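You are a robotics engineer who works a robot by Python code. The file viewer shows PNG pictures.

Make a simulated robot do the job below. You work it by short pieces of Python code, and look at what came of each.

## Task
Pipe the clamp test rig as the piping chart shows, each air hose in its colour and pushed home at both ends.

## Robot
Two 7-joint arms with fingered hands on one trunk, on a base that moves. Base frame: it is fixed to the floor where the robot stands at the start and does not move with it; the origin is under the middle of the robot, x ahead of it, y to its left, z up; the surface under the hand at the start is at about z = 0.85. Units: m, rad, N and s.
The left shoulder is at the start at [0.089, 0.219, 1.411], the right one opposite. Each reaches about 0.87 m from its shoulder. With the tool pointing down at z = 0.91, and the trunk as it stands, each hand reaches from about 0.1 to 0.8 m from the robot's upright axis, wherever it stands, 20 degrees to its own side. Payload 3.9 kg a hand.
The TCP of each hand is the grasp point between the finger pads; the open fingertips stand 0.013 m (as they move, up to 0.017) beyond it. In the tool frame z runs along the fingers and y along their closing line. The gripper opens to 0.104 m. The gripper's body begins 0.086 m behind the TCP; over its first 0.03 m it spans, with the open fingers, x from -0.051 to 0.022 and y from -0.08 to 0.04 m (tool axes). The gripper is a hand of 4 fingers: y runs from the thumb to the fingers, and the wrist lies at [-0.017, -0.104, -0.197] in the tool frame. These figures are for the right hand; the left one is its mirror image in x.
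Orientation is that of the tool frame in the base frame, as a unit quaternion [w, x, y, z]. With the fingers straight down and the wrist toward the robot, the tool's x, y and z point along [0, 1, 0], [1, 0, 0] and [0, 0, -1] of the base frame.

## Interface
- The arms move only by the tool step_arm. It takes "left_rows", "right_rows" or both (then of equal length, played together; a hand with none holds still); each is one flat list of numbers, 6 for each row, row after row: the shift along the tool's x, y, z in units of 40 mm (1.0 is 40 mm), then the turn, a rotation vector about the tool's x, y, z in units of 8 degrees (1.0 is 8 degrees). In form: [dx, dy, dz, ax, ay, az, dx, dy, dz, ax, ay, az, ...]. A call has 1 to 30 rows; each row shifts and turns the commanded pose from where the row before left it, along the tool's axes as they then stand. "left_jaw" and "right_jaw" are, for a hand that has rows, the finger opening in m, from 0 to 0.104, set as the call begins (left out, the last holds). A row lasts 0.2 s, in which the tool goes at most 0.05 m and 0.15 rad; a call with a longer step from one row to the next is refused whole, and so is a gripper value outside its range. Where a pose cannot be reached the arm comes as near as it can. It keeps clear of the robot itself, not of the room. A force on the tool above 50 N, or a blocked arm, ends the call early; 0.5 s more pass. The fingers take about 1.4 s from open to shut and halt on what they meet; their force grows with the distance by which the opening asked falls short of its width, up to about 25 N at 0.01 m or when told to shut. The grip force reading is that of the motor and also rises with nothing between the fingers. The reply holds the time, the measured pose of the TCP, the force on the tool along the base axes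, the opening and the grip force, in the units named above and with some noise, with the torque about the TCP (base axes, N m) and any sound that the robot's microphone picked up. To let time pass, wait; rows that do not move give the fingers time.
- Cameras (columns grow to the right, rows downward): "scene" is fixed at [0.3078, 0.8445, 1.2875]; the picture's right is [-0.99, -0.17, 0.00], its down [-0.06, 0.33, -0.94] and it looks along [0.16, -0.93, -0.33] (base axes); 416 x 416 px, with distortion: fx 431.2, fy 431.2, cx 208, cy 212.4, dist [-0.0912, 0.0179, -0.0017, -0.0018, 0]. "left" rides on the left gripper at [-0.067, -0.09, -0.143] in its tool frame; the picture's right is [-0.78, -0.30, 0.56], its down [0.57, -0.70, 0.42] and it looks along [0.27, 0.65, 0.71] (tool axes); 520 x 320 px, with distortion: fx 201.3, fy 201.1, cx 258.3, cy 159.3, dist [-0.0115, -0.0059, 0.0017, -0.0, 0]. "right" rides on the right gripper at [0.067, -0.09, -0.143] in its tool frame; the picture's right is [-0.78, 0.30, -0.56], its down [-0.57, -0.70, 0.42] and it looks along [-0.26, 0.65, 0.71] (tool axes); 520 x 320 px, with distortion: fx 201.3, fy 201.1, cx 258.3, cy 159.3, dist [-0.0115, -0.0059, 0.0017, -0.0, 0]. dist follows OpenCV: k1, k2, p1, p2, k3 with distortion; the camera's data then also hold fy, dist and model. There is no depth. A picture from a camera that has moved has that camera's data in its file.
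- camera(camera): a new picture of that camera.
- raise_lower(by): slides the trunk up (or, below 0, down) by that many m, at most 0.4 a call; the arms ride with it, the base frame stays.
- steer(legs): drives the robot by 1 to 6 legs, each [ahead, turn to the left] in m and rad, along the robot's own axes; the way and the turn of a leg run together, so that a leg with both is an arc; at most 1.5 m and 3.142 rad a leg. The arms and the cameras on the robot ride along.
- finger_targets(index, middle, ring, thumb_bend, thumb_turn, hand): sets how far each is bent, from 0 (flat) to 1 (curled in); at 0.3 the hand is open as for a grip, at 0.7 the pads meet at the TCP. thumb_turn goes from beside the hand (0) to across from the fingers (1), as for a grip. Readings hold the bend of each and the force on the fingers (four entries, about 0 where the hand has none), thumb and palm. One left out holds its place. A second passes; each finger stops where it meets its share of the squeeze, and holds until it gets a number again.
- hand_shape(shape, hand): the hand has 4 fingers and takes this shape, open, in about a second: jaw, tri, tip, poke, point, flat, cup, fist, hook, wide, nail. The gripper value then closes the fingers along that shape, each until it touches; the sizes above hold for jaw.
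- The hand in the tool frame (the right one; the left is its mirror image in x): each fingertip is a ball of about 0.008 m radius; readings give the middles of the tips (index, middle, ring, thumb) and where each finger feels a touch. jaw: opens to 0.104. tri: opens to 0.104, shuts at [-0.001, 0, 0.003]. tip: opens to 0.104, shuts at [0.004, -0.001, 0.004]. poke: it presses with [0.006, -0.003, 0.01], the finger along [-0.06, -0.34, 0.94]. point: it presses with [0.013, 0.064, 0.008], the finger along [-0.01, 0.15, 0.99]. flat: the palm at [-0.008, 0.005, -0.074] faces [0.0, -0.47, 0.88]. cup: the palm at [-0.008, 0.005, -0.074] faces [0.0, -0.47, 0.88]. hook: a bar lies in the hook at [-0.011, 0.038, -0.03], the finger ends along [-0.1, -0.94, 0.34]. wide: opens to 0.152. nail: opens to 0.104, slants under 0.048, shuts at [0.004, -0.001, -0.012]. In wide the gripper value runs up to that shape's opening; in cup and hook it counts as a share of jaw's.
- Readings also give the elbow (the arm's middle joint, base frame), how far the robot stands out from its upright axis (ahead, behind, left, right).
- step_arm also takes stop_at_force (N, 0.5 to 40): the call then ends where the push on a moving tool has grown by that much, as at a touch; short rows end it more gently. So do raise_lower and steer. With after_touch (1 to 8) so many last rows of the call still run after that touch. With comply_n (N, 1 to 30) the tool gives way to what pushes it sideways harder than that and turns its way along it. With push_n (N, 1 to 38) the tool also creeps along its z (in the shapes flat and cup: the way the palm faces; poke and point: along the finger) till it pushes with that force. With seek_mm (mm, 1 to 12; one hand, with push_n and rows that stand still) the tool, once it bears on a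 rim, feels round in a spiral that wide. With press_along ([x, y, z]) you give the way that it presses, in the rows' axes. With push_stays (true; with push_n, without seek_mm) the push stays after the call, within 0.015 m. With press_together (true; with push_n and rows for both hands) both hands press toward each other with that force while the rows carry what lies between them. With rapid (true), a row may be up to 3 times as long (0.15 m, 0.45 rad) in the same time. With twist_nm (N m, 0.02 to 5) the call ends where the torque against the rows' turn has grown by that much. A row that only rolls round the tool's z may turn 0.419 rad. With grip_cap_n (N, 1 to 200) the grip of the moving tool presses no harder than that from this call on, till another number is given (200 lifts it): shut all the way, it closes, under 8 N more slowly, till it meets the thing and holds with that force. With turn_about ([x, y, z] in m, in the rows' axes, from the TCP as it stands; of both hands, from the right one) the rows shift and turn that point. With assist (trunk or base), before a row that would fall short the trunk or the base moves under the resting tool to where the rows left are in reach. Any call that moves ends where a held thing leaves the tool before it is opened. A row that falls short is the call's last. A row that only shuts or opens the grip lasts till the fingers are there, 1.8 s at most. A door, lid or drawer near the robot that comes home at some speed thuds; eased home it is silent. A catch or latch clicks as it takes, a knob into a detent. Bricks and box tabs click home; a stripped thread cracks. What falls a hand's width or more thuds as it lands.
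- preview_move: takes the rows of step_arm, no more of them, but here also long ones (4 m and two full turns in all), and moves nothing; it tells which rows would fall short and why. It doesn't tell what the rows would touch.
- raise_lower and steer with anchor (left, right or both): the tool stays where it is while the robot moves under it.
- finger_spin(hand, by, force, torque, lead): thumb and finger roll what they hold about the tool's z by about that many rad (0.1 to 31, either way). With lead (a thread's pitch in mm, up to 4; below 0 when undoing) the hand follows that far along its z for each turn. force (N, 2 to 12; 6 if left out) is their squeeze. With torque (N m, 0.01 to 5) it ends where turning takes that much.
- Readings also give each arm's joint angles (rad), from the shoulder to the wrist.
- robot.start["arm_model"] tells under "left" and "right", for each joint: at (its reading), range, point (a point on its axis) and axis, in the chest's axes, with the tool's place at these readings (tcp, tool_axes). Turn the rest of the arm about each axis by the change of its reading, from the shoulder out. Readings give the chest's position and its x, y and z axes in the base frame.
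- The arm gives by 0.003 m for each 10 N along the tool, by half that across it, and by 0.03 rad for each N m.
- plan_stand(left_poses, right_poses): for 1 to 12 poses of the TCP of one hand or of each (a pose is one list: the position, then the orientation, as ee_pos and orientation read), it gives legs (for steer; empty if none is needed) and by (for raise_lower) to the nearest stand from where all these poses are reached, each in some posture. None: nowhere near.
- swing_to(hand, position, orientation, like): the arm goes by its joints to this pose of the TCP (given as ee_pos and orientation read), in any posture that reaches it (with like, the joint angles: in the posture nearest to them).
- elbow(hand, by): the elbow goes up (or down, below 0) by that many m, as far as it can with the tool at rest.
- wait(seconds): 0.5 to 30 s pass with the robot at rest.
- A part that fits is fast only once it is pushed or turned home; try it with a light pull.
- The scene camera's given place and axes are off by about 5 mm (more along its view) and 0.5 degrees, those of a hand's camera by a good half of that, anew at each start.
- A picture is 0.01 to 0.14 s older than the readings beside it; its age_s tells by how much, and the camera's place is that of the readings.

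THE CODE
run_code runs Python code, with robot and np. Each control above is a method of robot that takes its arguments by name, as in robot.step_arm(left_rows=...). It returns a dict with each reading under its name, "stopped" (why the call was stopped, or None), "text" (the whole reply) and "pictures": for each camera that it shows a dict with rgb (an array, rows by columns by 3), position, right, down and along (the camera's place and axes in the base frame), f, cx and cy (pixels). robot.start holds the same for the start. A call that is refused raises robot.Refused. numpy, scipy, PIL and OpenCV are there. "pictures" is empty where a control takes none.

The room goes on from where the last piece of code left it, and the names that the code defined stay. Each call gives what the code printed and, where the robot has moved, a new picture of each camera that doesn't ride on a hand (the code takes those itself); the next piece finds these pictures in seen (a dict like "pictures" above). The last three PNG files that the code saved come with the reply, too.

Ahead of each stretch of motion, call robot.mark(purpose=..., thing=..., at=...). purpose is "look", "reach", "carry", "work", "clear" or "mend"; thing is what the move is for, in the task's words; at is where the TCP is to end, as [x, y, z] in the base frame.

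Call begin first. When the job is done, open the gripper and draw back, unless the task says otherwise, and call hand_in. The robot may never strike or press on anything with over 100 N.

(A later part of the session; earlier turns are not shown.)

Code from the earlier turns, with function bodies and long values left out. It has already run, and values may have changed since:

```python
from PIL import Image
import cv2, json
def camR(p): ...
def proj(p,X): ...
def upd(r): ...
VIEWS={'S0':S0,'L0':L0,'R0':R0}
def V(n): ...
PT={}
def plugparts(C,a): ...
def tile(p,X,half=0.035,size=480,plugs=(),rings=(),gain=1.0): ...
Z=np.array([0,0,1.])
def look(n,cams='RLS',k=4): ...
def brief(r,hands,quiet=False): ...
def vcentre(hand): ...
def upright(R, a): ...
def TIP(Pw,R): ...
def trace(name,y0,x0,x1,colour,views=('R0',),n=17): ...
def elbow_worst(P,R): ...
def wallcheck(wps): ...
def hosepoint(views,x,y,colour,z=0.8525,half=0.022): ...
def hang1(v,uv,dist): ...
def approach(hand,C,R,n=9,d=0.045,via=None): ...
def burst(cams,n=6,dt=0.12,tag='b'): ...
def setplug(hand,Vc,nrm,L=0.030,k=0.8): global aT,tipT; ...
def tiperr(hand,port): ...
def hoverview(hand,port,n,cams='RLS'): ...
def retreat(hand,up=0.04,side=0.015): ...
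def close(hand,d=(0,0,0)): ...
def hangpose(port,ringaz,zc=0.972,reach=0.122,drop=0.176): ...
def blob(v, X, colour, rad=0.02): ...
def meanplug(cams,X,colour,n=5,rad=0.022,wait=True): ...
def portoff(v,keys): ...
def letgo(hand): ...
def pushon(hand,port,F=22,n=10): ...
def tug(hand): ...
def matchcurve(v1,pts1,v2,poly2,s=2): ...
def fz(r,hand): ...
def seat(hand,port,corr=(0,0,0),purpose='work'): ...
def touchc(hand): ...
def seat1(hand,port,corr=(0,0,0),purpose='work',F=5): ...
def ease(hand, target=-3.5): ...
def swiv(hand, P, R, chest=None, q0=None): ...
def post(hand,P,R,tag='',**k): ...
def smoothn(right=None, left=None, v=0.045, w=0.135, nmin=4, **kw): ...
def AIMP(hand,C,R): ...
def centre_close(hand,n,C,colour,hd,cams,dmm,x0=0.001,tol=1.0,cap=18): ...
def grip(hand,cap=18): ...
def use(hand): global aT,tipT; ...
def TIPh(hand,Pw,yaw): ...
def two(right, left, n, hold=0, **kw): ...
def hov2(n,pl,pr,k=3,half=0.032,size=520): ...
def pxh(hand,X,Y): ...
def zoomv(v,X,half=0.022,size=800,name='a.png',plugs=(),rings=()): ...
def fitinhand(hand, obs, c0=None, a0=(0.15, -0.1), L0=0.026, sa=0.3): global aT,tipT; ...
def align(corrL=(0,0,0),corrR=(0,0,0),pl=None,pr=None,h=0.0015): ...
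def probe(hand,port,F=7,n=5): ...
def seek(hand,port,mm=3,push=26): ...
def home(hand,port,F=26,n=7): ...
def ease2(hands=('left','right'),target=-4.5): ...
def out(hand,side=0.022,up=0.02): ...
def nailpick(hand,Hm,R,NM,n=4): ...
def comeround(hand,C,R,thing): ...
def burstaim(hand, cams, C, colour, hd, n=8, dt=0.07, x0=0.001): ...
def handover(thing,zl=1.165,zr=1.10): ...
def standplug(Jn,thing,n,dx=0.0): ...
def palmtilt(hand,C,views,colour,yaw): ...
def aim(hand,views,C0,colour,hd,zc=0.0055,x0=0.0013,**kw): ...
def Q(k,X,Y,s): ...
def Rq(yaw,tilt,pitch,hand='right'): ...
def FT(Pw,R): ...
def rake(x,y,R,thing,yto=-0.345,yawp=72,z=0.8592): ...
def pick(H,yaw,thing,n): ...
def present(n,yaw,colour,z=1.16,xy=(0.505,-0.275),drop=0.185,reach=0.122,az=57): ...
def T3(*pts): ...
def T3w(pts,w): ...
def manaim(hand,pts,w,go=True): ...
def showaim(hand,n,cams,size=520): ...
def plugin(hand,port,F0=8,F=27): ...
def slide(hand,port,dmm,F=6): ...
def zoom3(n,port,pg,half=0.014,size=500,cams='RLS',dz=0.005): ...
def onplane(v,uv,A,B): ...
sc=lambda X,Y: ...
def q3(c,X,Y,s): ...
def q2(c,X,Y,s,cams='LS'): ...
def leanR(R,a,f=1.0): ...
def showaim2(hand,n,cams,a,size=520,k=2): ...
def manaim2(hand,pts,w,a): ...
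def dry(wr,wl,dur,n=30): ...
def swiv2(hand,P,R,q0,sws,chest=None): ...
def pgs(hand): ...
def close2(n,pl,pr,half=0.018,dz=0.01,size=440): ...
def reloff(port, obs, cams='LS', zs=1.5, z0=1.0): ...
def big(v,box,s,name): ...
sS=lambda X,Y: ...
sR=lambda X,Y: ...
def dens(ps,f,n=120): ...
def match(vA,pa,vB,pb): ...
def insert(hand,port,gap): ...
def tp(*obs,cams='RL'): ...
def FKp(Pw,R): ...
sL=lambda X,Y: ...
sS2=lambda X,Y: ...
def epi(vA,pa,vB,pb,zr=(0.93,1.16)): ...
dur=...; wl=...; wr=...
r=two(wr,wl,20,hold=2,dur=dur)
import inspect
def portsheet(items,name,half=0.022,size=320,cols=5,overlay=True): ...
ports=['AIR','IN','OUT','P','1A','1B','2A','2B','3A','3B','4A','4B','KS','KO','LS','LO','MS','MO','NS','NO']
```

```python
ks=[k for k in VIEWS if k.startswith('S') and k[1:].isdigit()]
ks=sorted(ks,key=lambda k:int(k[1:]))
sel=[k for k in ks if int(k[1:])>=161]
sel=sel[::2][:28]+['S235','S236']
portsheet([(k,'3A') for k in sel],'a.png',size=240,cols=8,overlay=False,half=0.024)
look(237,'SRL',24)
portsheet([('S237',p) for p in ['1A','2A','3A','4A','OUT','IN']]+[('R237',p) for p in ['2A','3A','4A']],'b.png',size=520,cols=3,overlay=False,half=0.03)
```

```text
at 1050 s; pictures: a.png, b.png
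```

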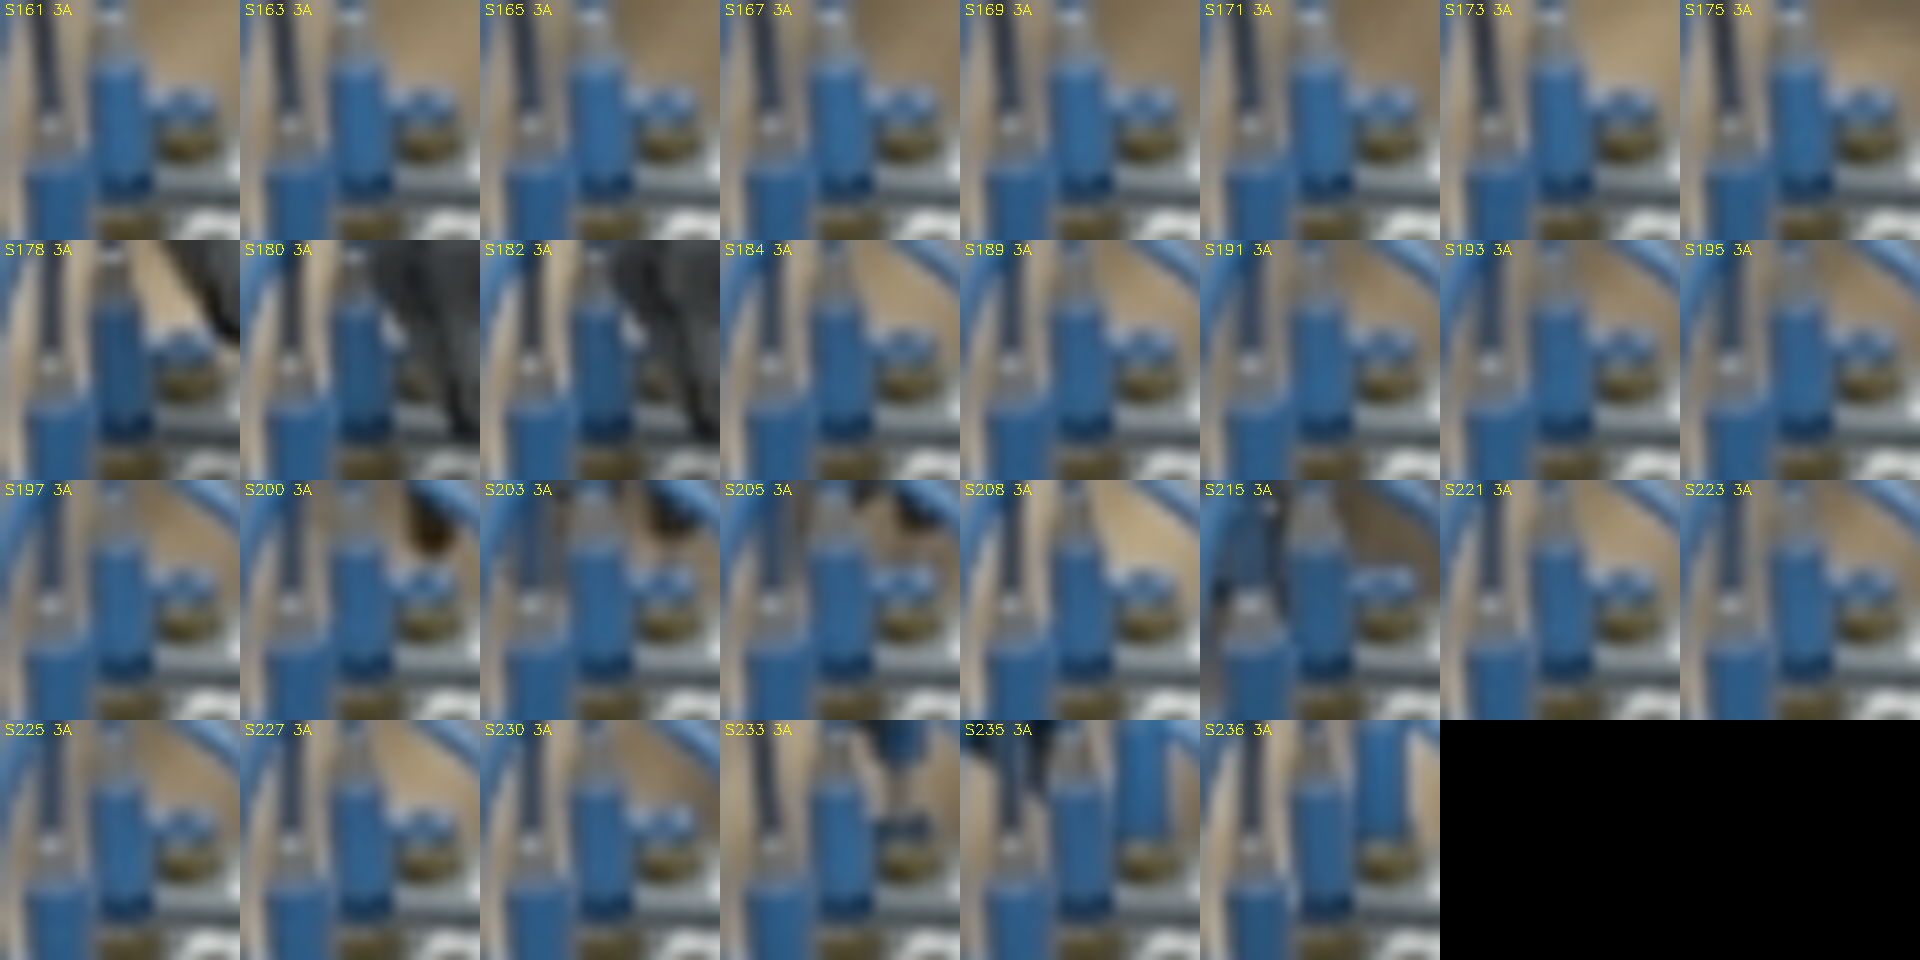

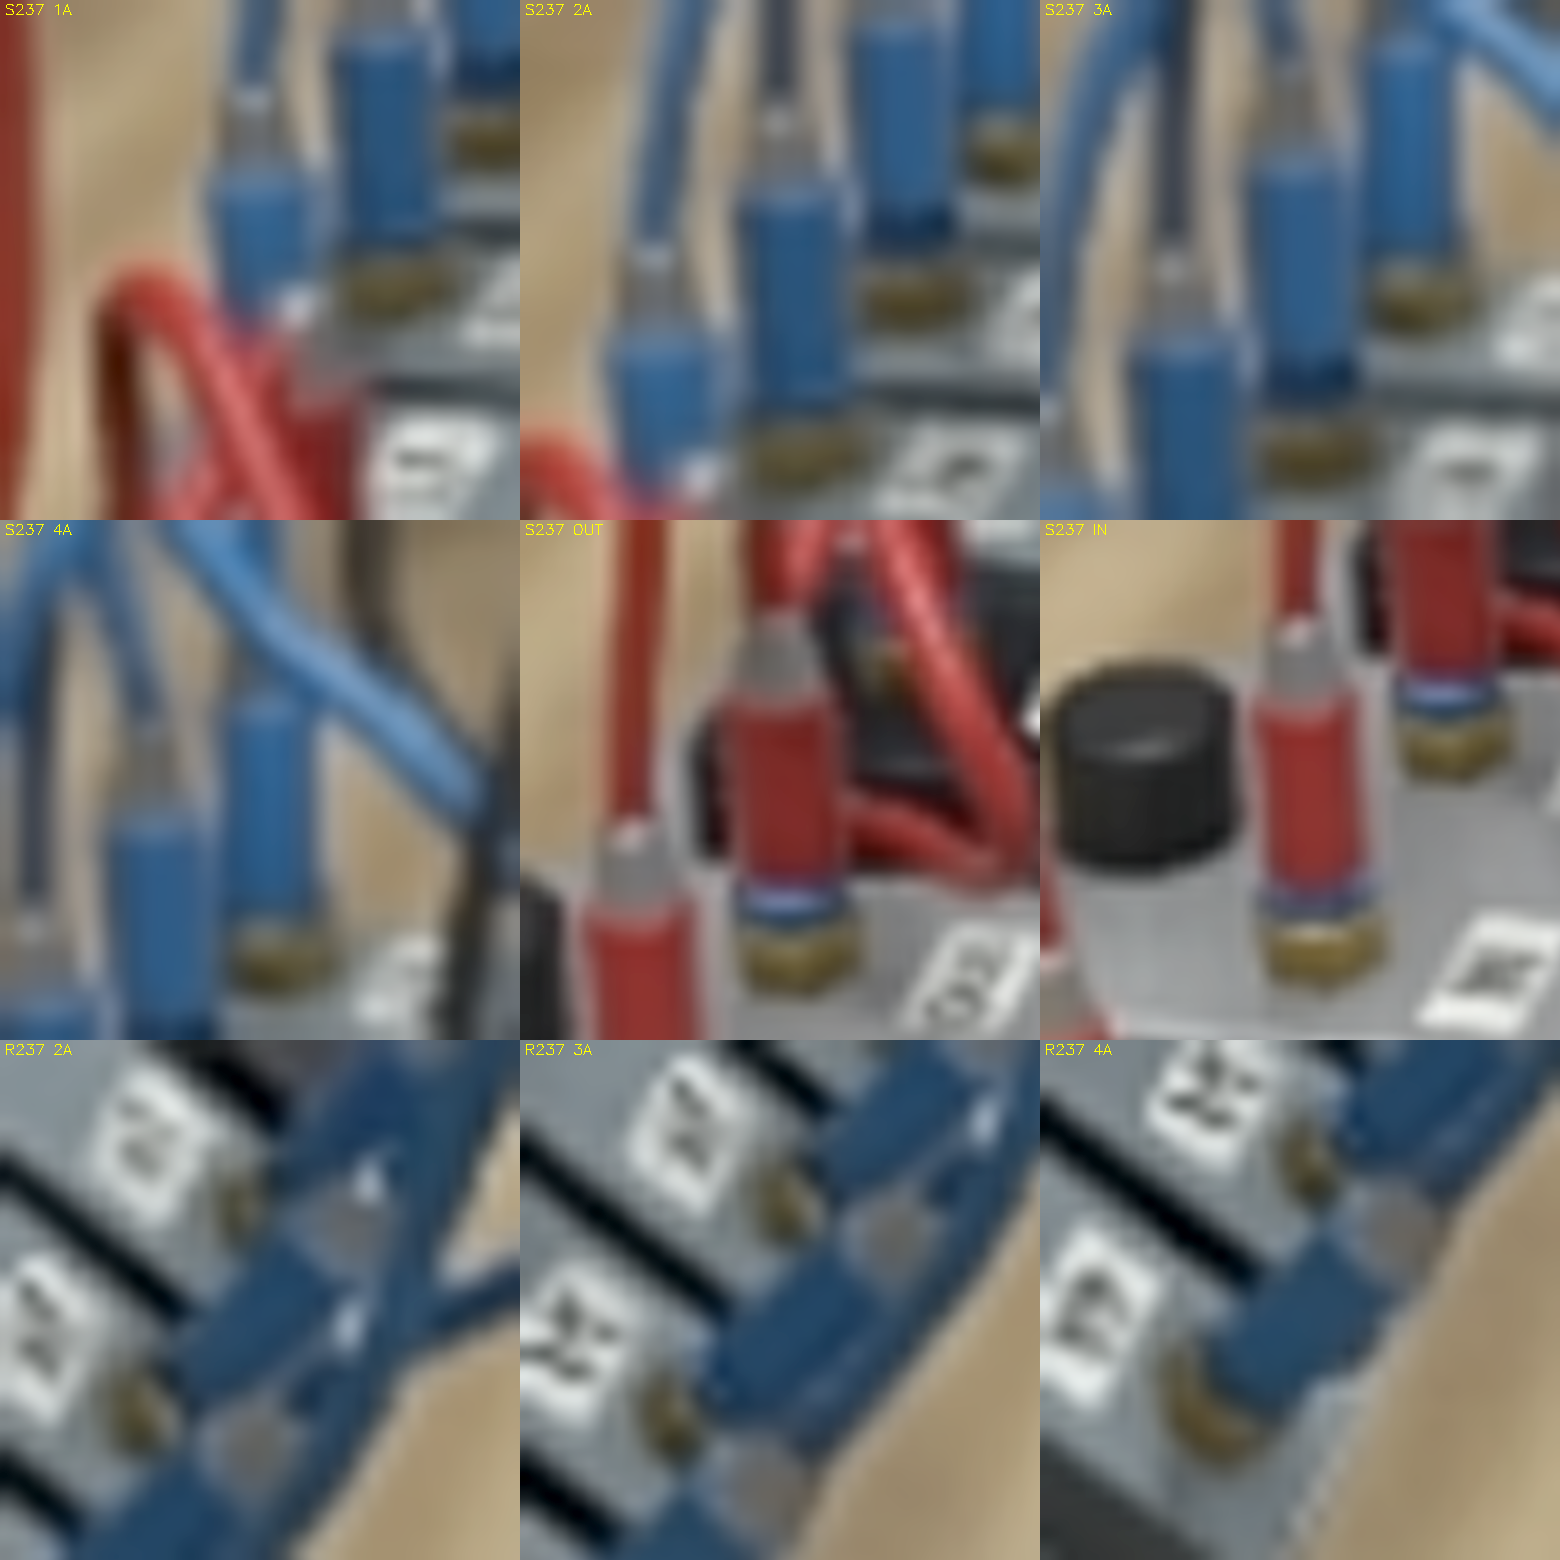

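```python
sel=[k for k in ks if 109<=int(k[1:])<=161]
print(len(sel),sel)
portsheet([(k,'3A') for k in sel],'a.png',size=240,cols=8,overlay=False,half=0.03)
def strip(v,pt,z0=-0.014,z1=0.040,w=0.010,res=0.0001,front=0.005):
    p=V(v);C=PT[pt];d=p['position']-C;d[2]=0;d/=np.linalg.norm(d);u=np.cross(Z,d)
    zs=np.arange(z1,z0,-res);us=np.arange(-w,w,res)
    ZZ,UU=np.meshgrid(zs,us,indexing='ij')
    X=C+d*front+ZZ.ravel()[:,None]*Z+UU.ravel()[:,None]*u
    uv=proj(p,X).reshape(*ZZ.shape,2).astype(np.float32)
    im=cv2.remap(p['rgb'],uv[...,0],uv[...,1],cv2.INTER_CUBIC)
    im=(255*(im/255.)**(1/1.3)).astype(np.uint8).copy()
    for z in np.arange(-0.010,0.04,0.005):
        r_=int(round((z1-z)/res));cv2.line(im,(0,r_),(25,r_),(255,255,0),1);cv2.putText(im,str(int(round(z*1000))),(27,r_+4),0,0.4,(255,255,0),1)
    cv2.putText(im,v+' '+pt,(60,14),0,0.5,(255,255,0),1)
    return im
ims=[strip('S237',p) for p in ports]
Image.fromarray(np.vstack([np.hstack(ims[:10]),np.hstack(ims[10:])])).save('b.png')
```

```text
38 ['S109', 'S110', 'S111', 'S112', 'S113', 'S114', 'S115', 'S116', 'S117', 'S118', 'S119', 'S121', 'S124', 'S125', 'S126', 'S127', 'S128', 'S129', 'S130', 'S131', 'S132', 'S134', 'S138', 'S139', 'S140', 'S141', 'S146', 'S147', 'S148', 'S149', 'S150', 'S151', 'S152', 'S153', 'S154', 'S155', 'S156', 'S161']
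at 1050 s; pictures: a.png, b.png
```

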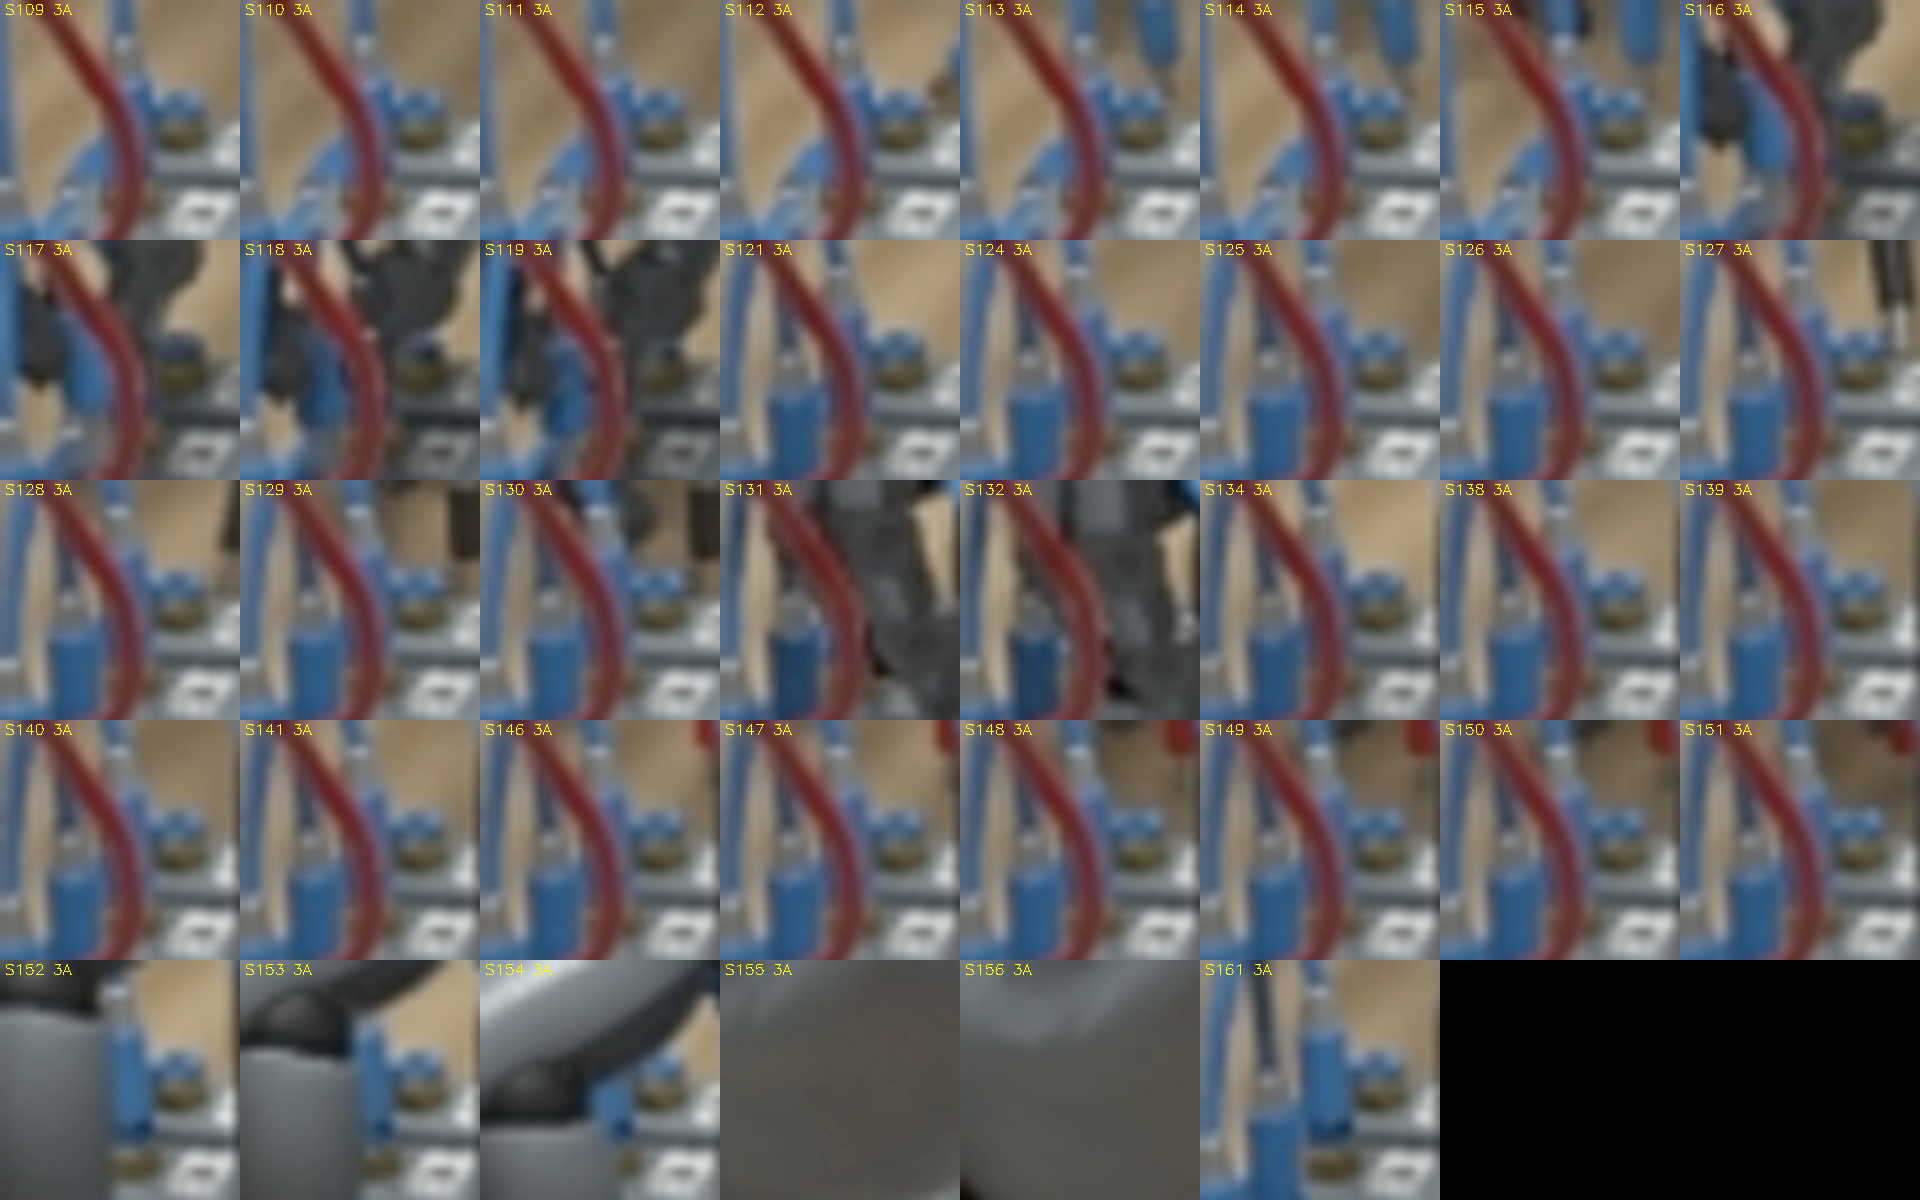

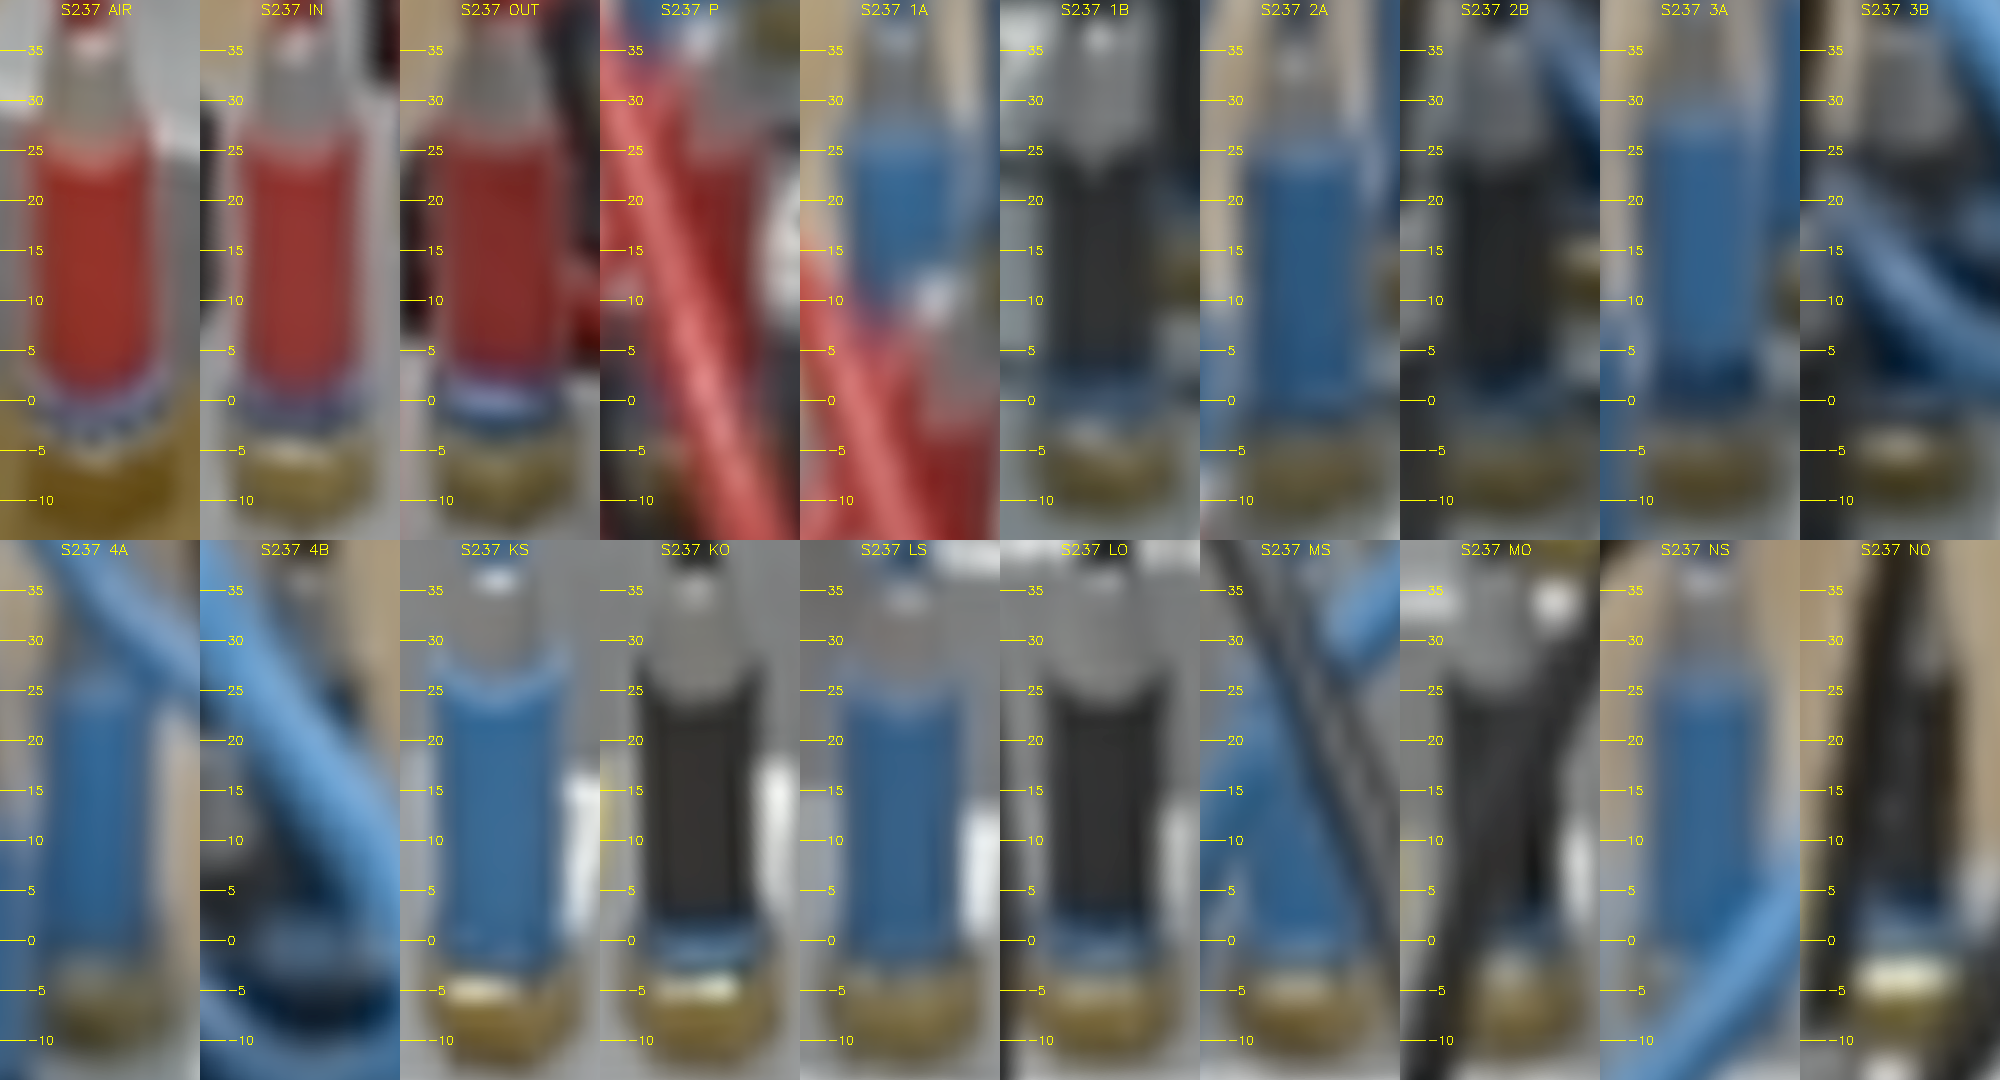

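```python
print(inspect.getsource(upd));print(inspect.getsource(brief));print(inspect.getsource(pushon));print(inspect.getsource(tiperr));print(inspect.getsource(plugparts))
import types
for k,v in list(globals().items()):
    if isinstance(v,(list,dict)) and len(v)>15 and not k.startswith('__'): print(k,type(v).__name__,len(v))
# closest hand-camera views of 3A, OUT, 1A
def bestviews(pt,lo=0,hi=999,dmax=0.26):
    o=[]
    for k,p in VIEWS.items():
        if k[0] in 'LR' and k[1:].isdigit() and lo<=int(k[1:])<=hi:
            X=PT[pt]+Z*0.01;d=(X-p['position']);dz=d@camR(p)[2]
            if dz<0.03: continue
            uv=proj(p,X)[0]
            if 15<uv[0]<505 and 15<uv[1]<305 and np.linalg.norm(d)<dmax:
                o.append((k,round(float(np.linalg.norm(d)),3),int(np.degrees(np.arcsin(-d[2]/np.linalg.norm(d))))))
    return o
print(bestviews('3A'))
```

```text
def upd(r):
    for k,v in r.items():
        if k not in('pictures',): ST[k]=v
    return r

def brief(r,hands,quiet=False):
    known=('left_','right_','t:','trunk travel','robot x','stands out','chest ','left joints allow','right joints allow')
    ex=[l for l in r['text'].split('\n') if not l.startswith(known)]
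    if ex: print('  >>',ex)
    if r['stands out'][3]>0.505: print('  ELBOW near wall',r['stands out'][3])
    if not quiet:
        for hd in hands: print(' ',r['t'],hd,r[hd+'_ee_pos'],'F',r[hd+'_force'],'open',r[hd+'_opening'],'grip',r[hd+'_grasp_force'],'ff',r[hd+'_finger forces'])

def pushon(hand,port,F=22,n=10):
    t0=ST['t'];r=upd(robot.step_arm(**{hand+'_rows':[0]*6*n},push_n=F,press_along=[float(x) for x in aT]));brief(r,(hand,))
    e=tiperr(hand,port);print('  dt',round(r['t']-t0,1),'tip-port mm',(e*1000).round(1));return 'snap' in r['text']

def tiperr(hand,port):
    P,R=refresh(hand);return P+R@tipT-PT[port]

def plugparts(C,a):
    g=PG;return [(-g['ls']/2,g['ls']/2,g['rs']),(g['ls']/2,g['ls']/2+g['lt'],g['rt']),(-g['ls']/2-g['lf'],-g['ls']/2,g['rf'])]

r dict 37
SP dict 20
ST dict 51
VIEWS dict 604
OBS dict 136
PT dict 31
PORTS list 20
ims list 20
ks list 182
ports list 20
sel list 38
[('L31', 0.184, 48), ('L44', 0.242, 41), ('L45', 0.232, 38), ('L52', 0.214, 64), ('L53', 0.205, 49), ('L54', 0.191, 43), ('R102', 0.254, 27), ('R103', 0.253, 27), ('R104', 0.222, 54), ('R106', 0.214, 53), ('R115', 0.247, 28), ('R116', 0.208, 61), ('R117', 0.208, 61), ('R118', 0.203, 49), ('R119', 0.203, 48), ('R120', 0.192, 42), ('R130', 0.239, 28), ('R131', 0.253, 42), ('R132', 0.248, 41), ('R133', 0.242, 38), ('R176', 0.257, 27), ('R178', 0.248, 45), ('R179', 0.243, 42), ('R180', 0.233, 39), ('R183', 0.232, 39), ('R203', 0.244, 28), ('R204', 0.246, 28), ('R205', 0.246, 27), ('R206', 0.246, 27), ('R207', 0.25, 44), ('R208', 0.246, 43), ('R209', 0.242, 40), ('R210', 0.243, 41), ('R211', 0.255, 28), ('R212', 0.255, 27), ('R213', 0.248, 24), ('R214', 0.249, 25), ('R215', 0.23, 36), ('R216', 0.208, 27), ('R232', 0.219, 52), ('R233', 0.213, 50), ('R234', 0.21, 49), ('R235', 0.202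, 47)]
at 1050 s; pictures: none, as the robot has not moved
```

```python
def strips(items,name,cols=10,**kw):
    ims=[strip(v,p,**kw) for v,p in items]
    while len(ims)%cols: ims.append(np.zeros_like(ims[0]))
    Image.fromarray(np.vstack([np.hstack(ims[i:i+cols]) for i in range(0,len(ims),cols)])).save(name)
strips([(v,'3A') for v in ['L52','L53','L54','R102','R103','R115','R130','R133','R176','R180','R183','R203','R206','R209','R211','R213','R214','R215','R216','R235']],'a.png')
sel=[k for k in ks if 45<=int(k[1:])<=109];print(sel)
strips([(k,'3A') for k in sel[:30]],'b.png',res=0.00013,cols=10,w=0.012)
strips([(k,'3A') for k in sel[30:]],'c.png',res=0.00013,cols=10,w=0.012)
```

```text
['S45', 'S46', 'S47', 'S48', 'S49', 'S51', 'S52', 'S53', 'S54', 'S55', 'S56', 'S57', 'S58', 'S59', 'S60', 'S61', 'S62', 'S63', 'S65', 'S68', 'S69', 'S70', 'S71', 'S72', 'S73', 'S74', 'S75', 'S76', 'S77', 'S78', 'S79', 'S80', 'S81', 'S82', 'S83', 'S84', 'S85', 'S86', 'S87', 'S88', 'S89', 'S90', 'S93', 'S94', 'S95', 'S96', 'S97', 'S98', 'S99', 'S100', 'S101', 'S102', 'S103', 'S104', 'S106', 'S107', 'S109']
at 1050 s; pictures: a.png, b.png, c.png
```

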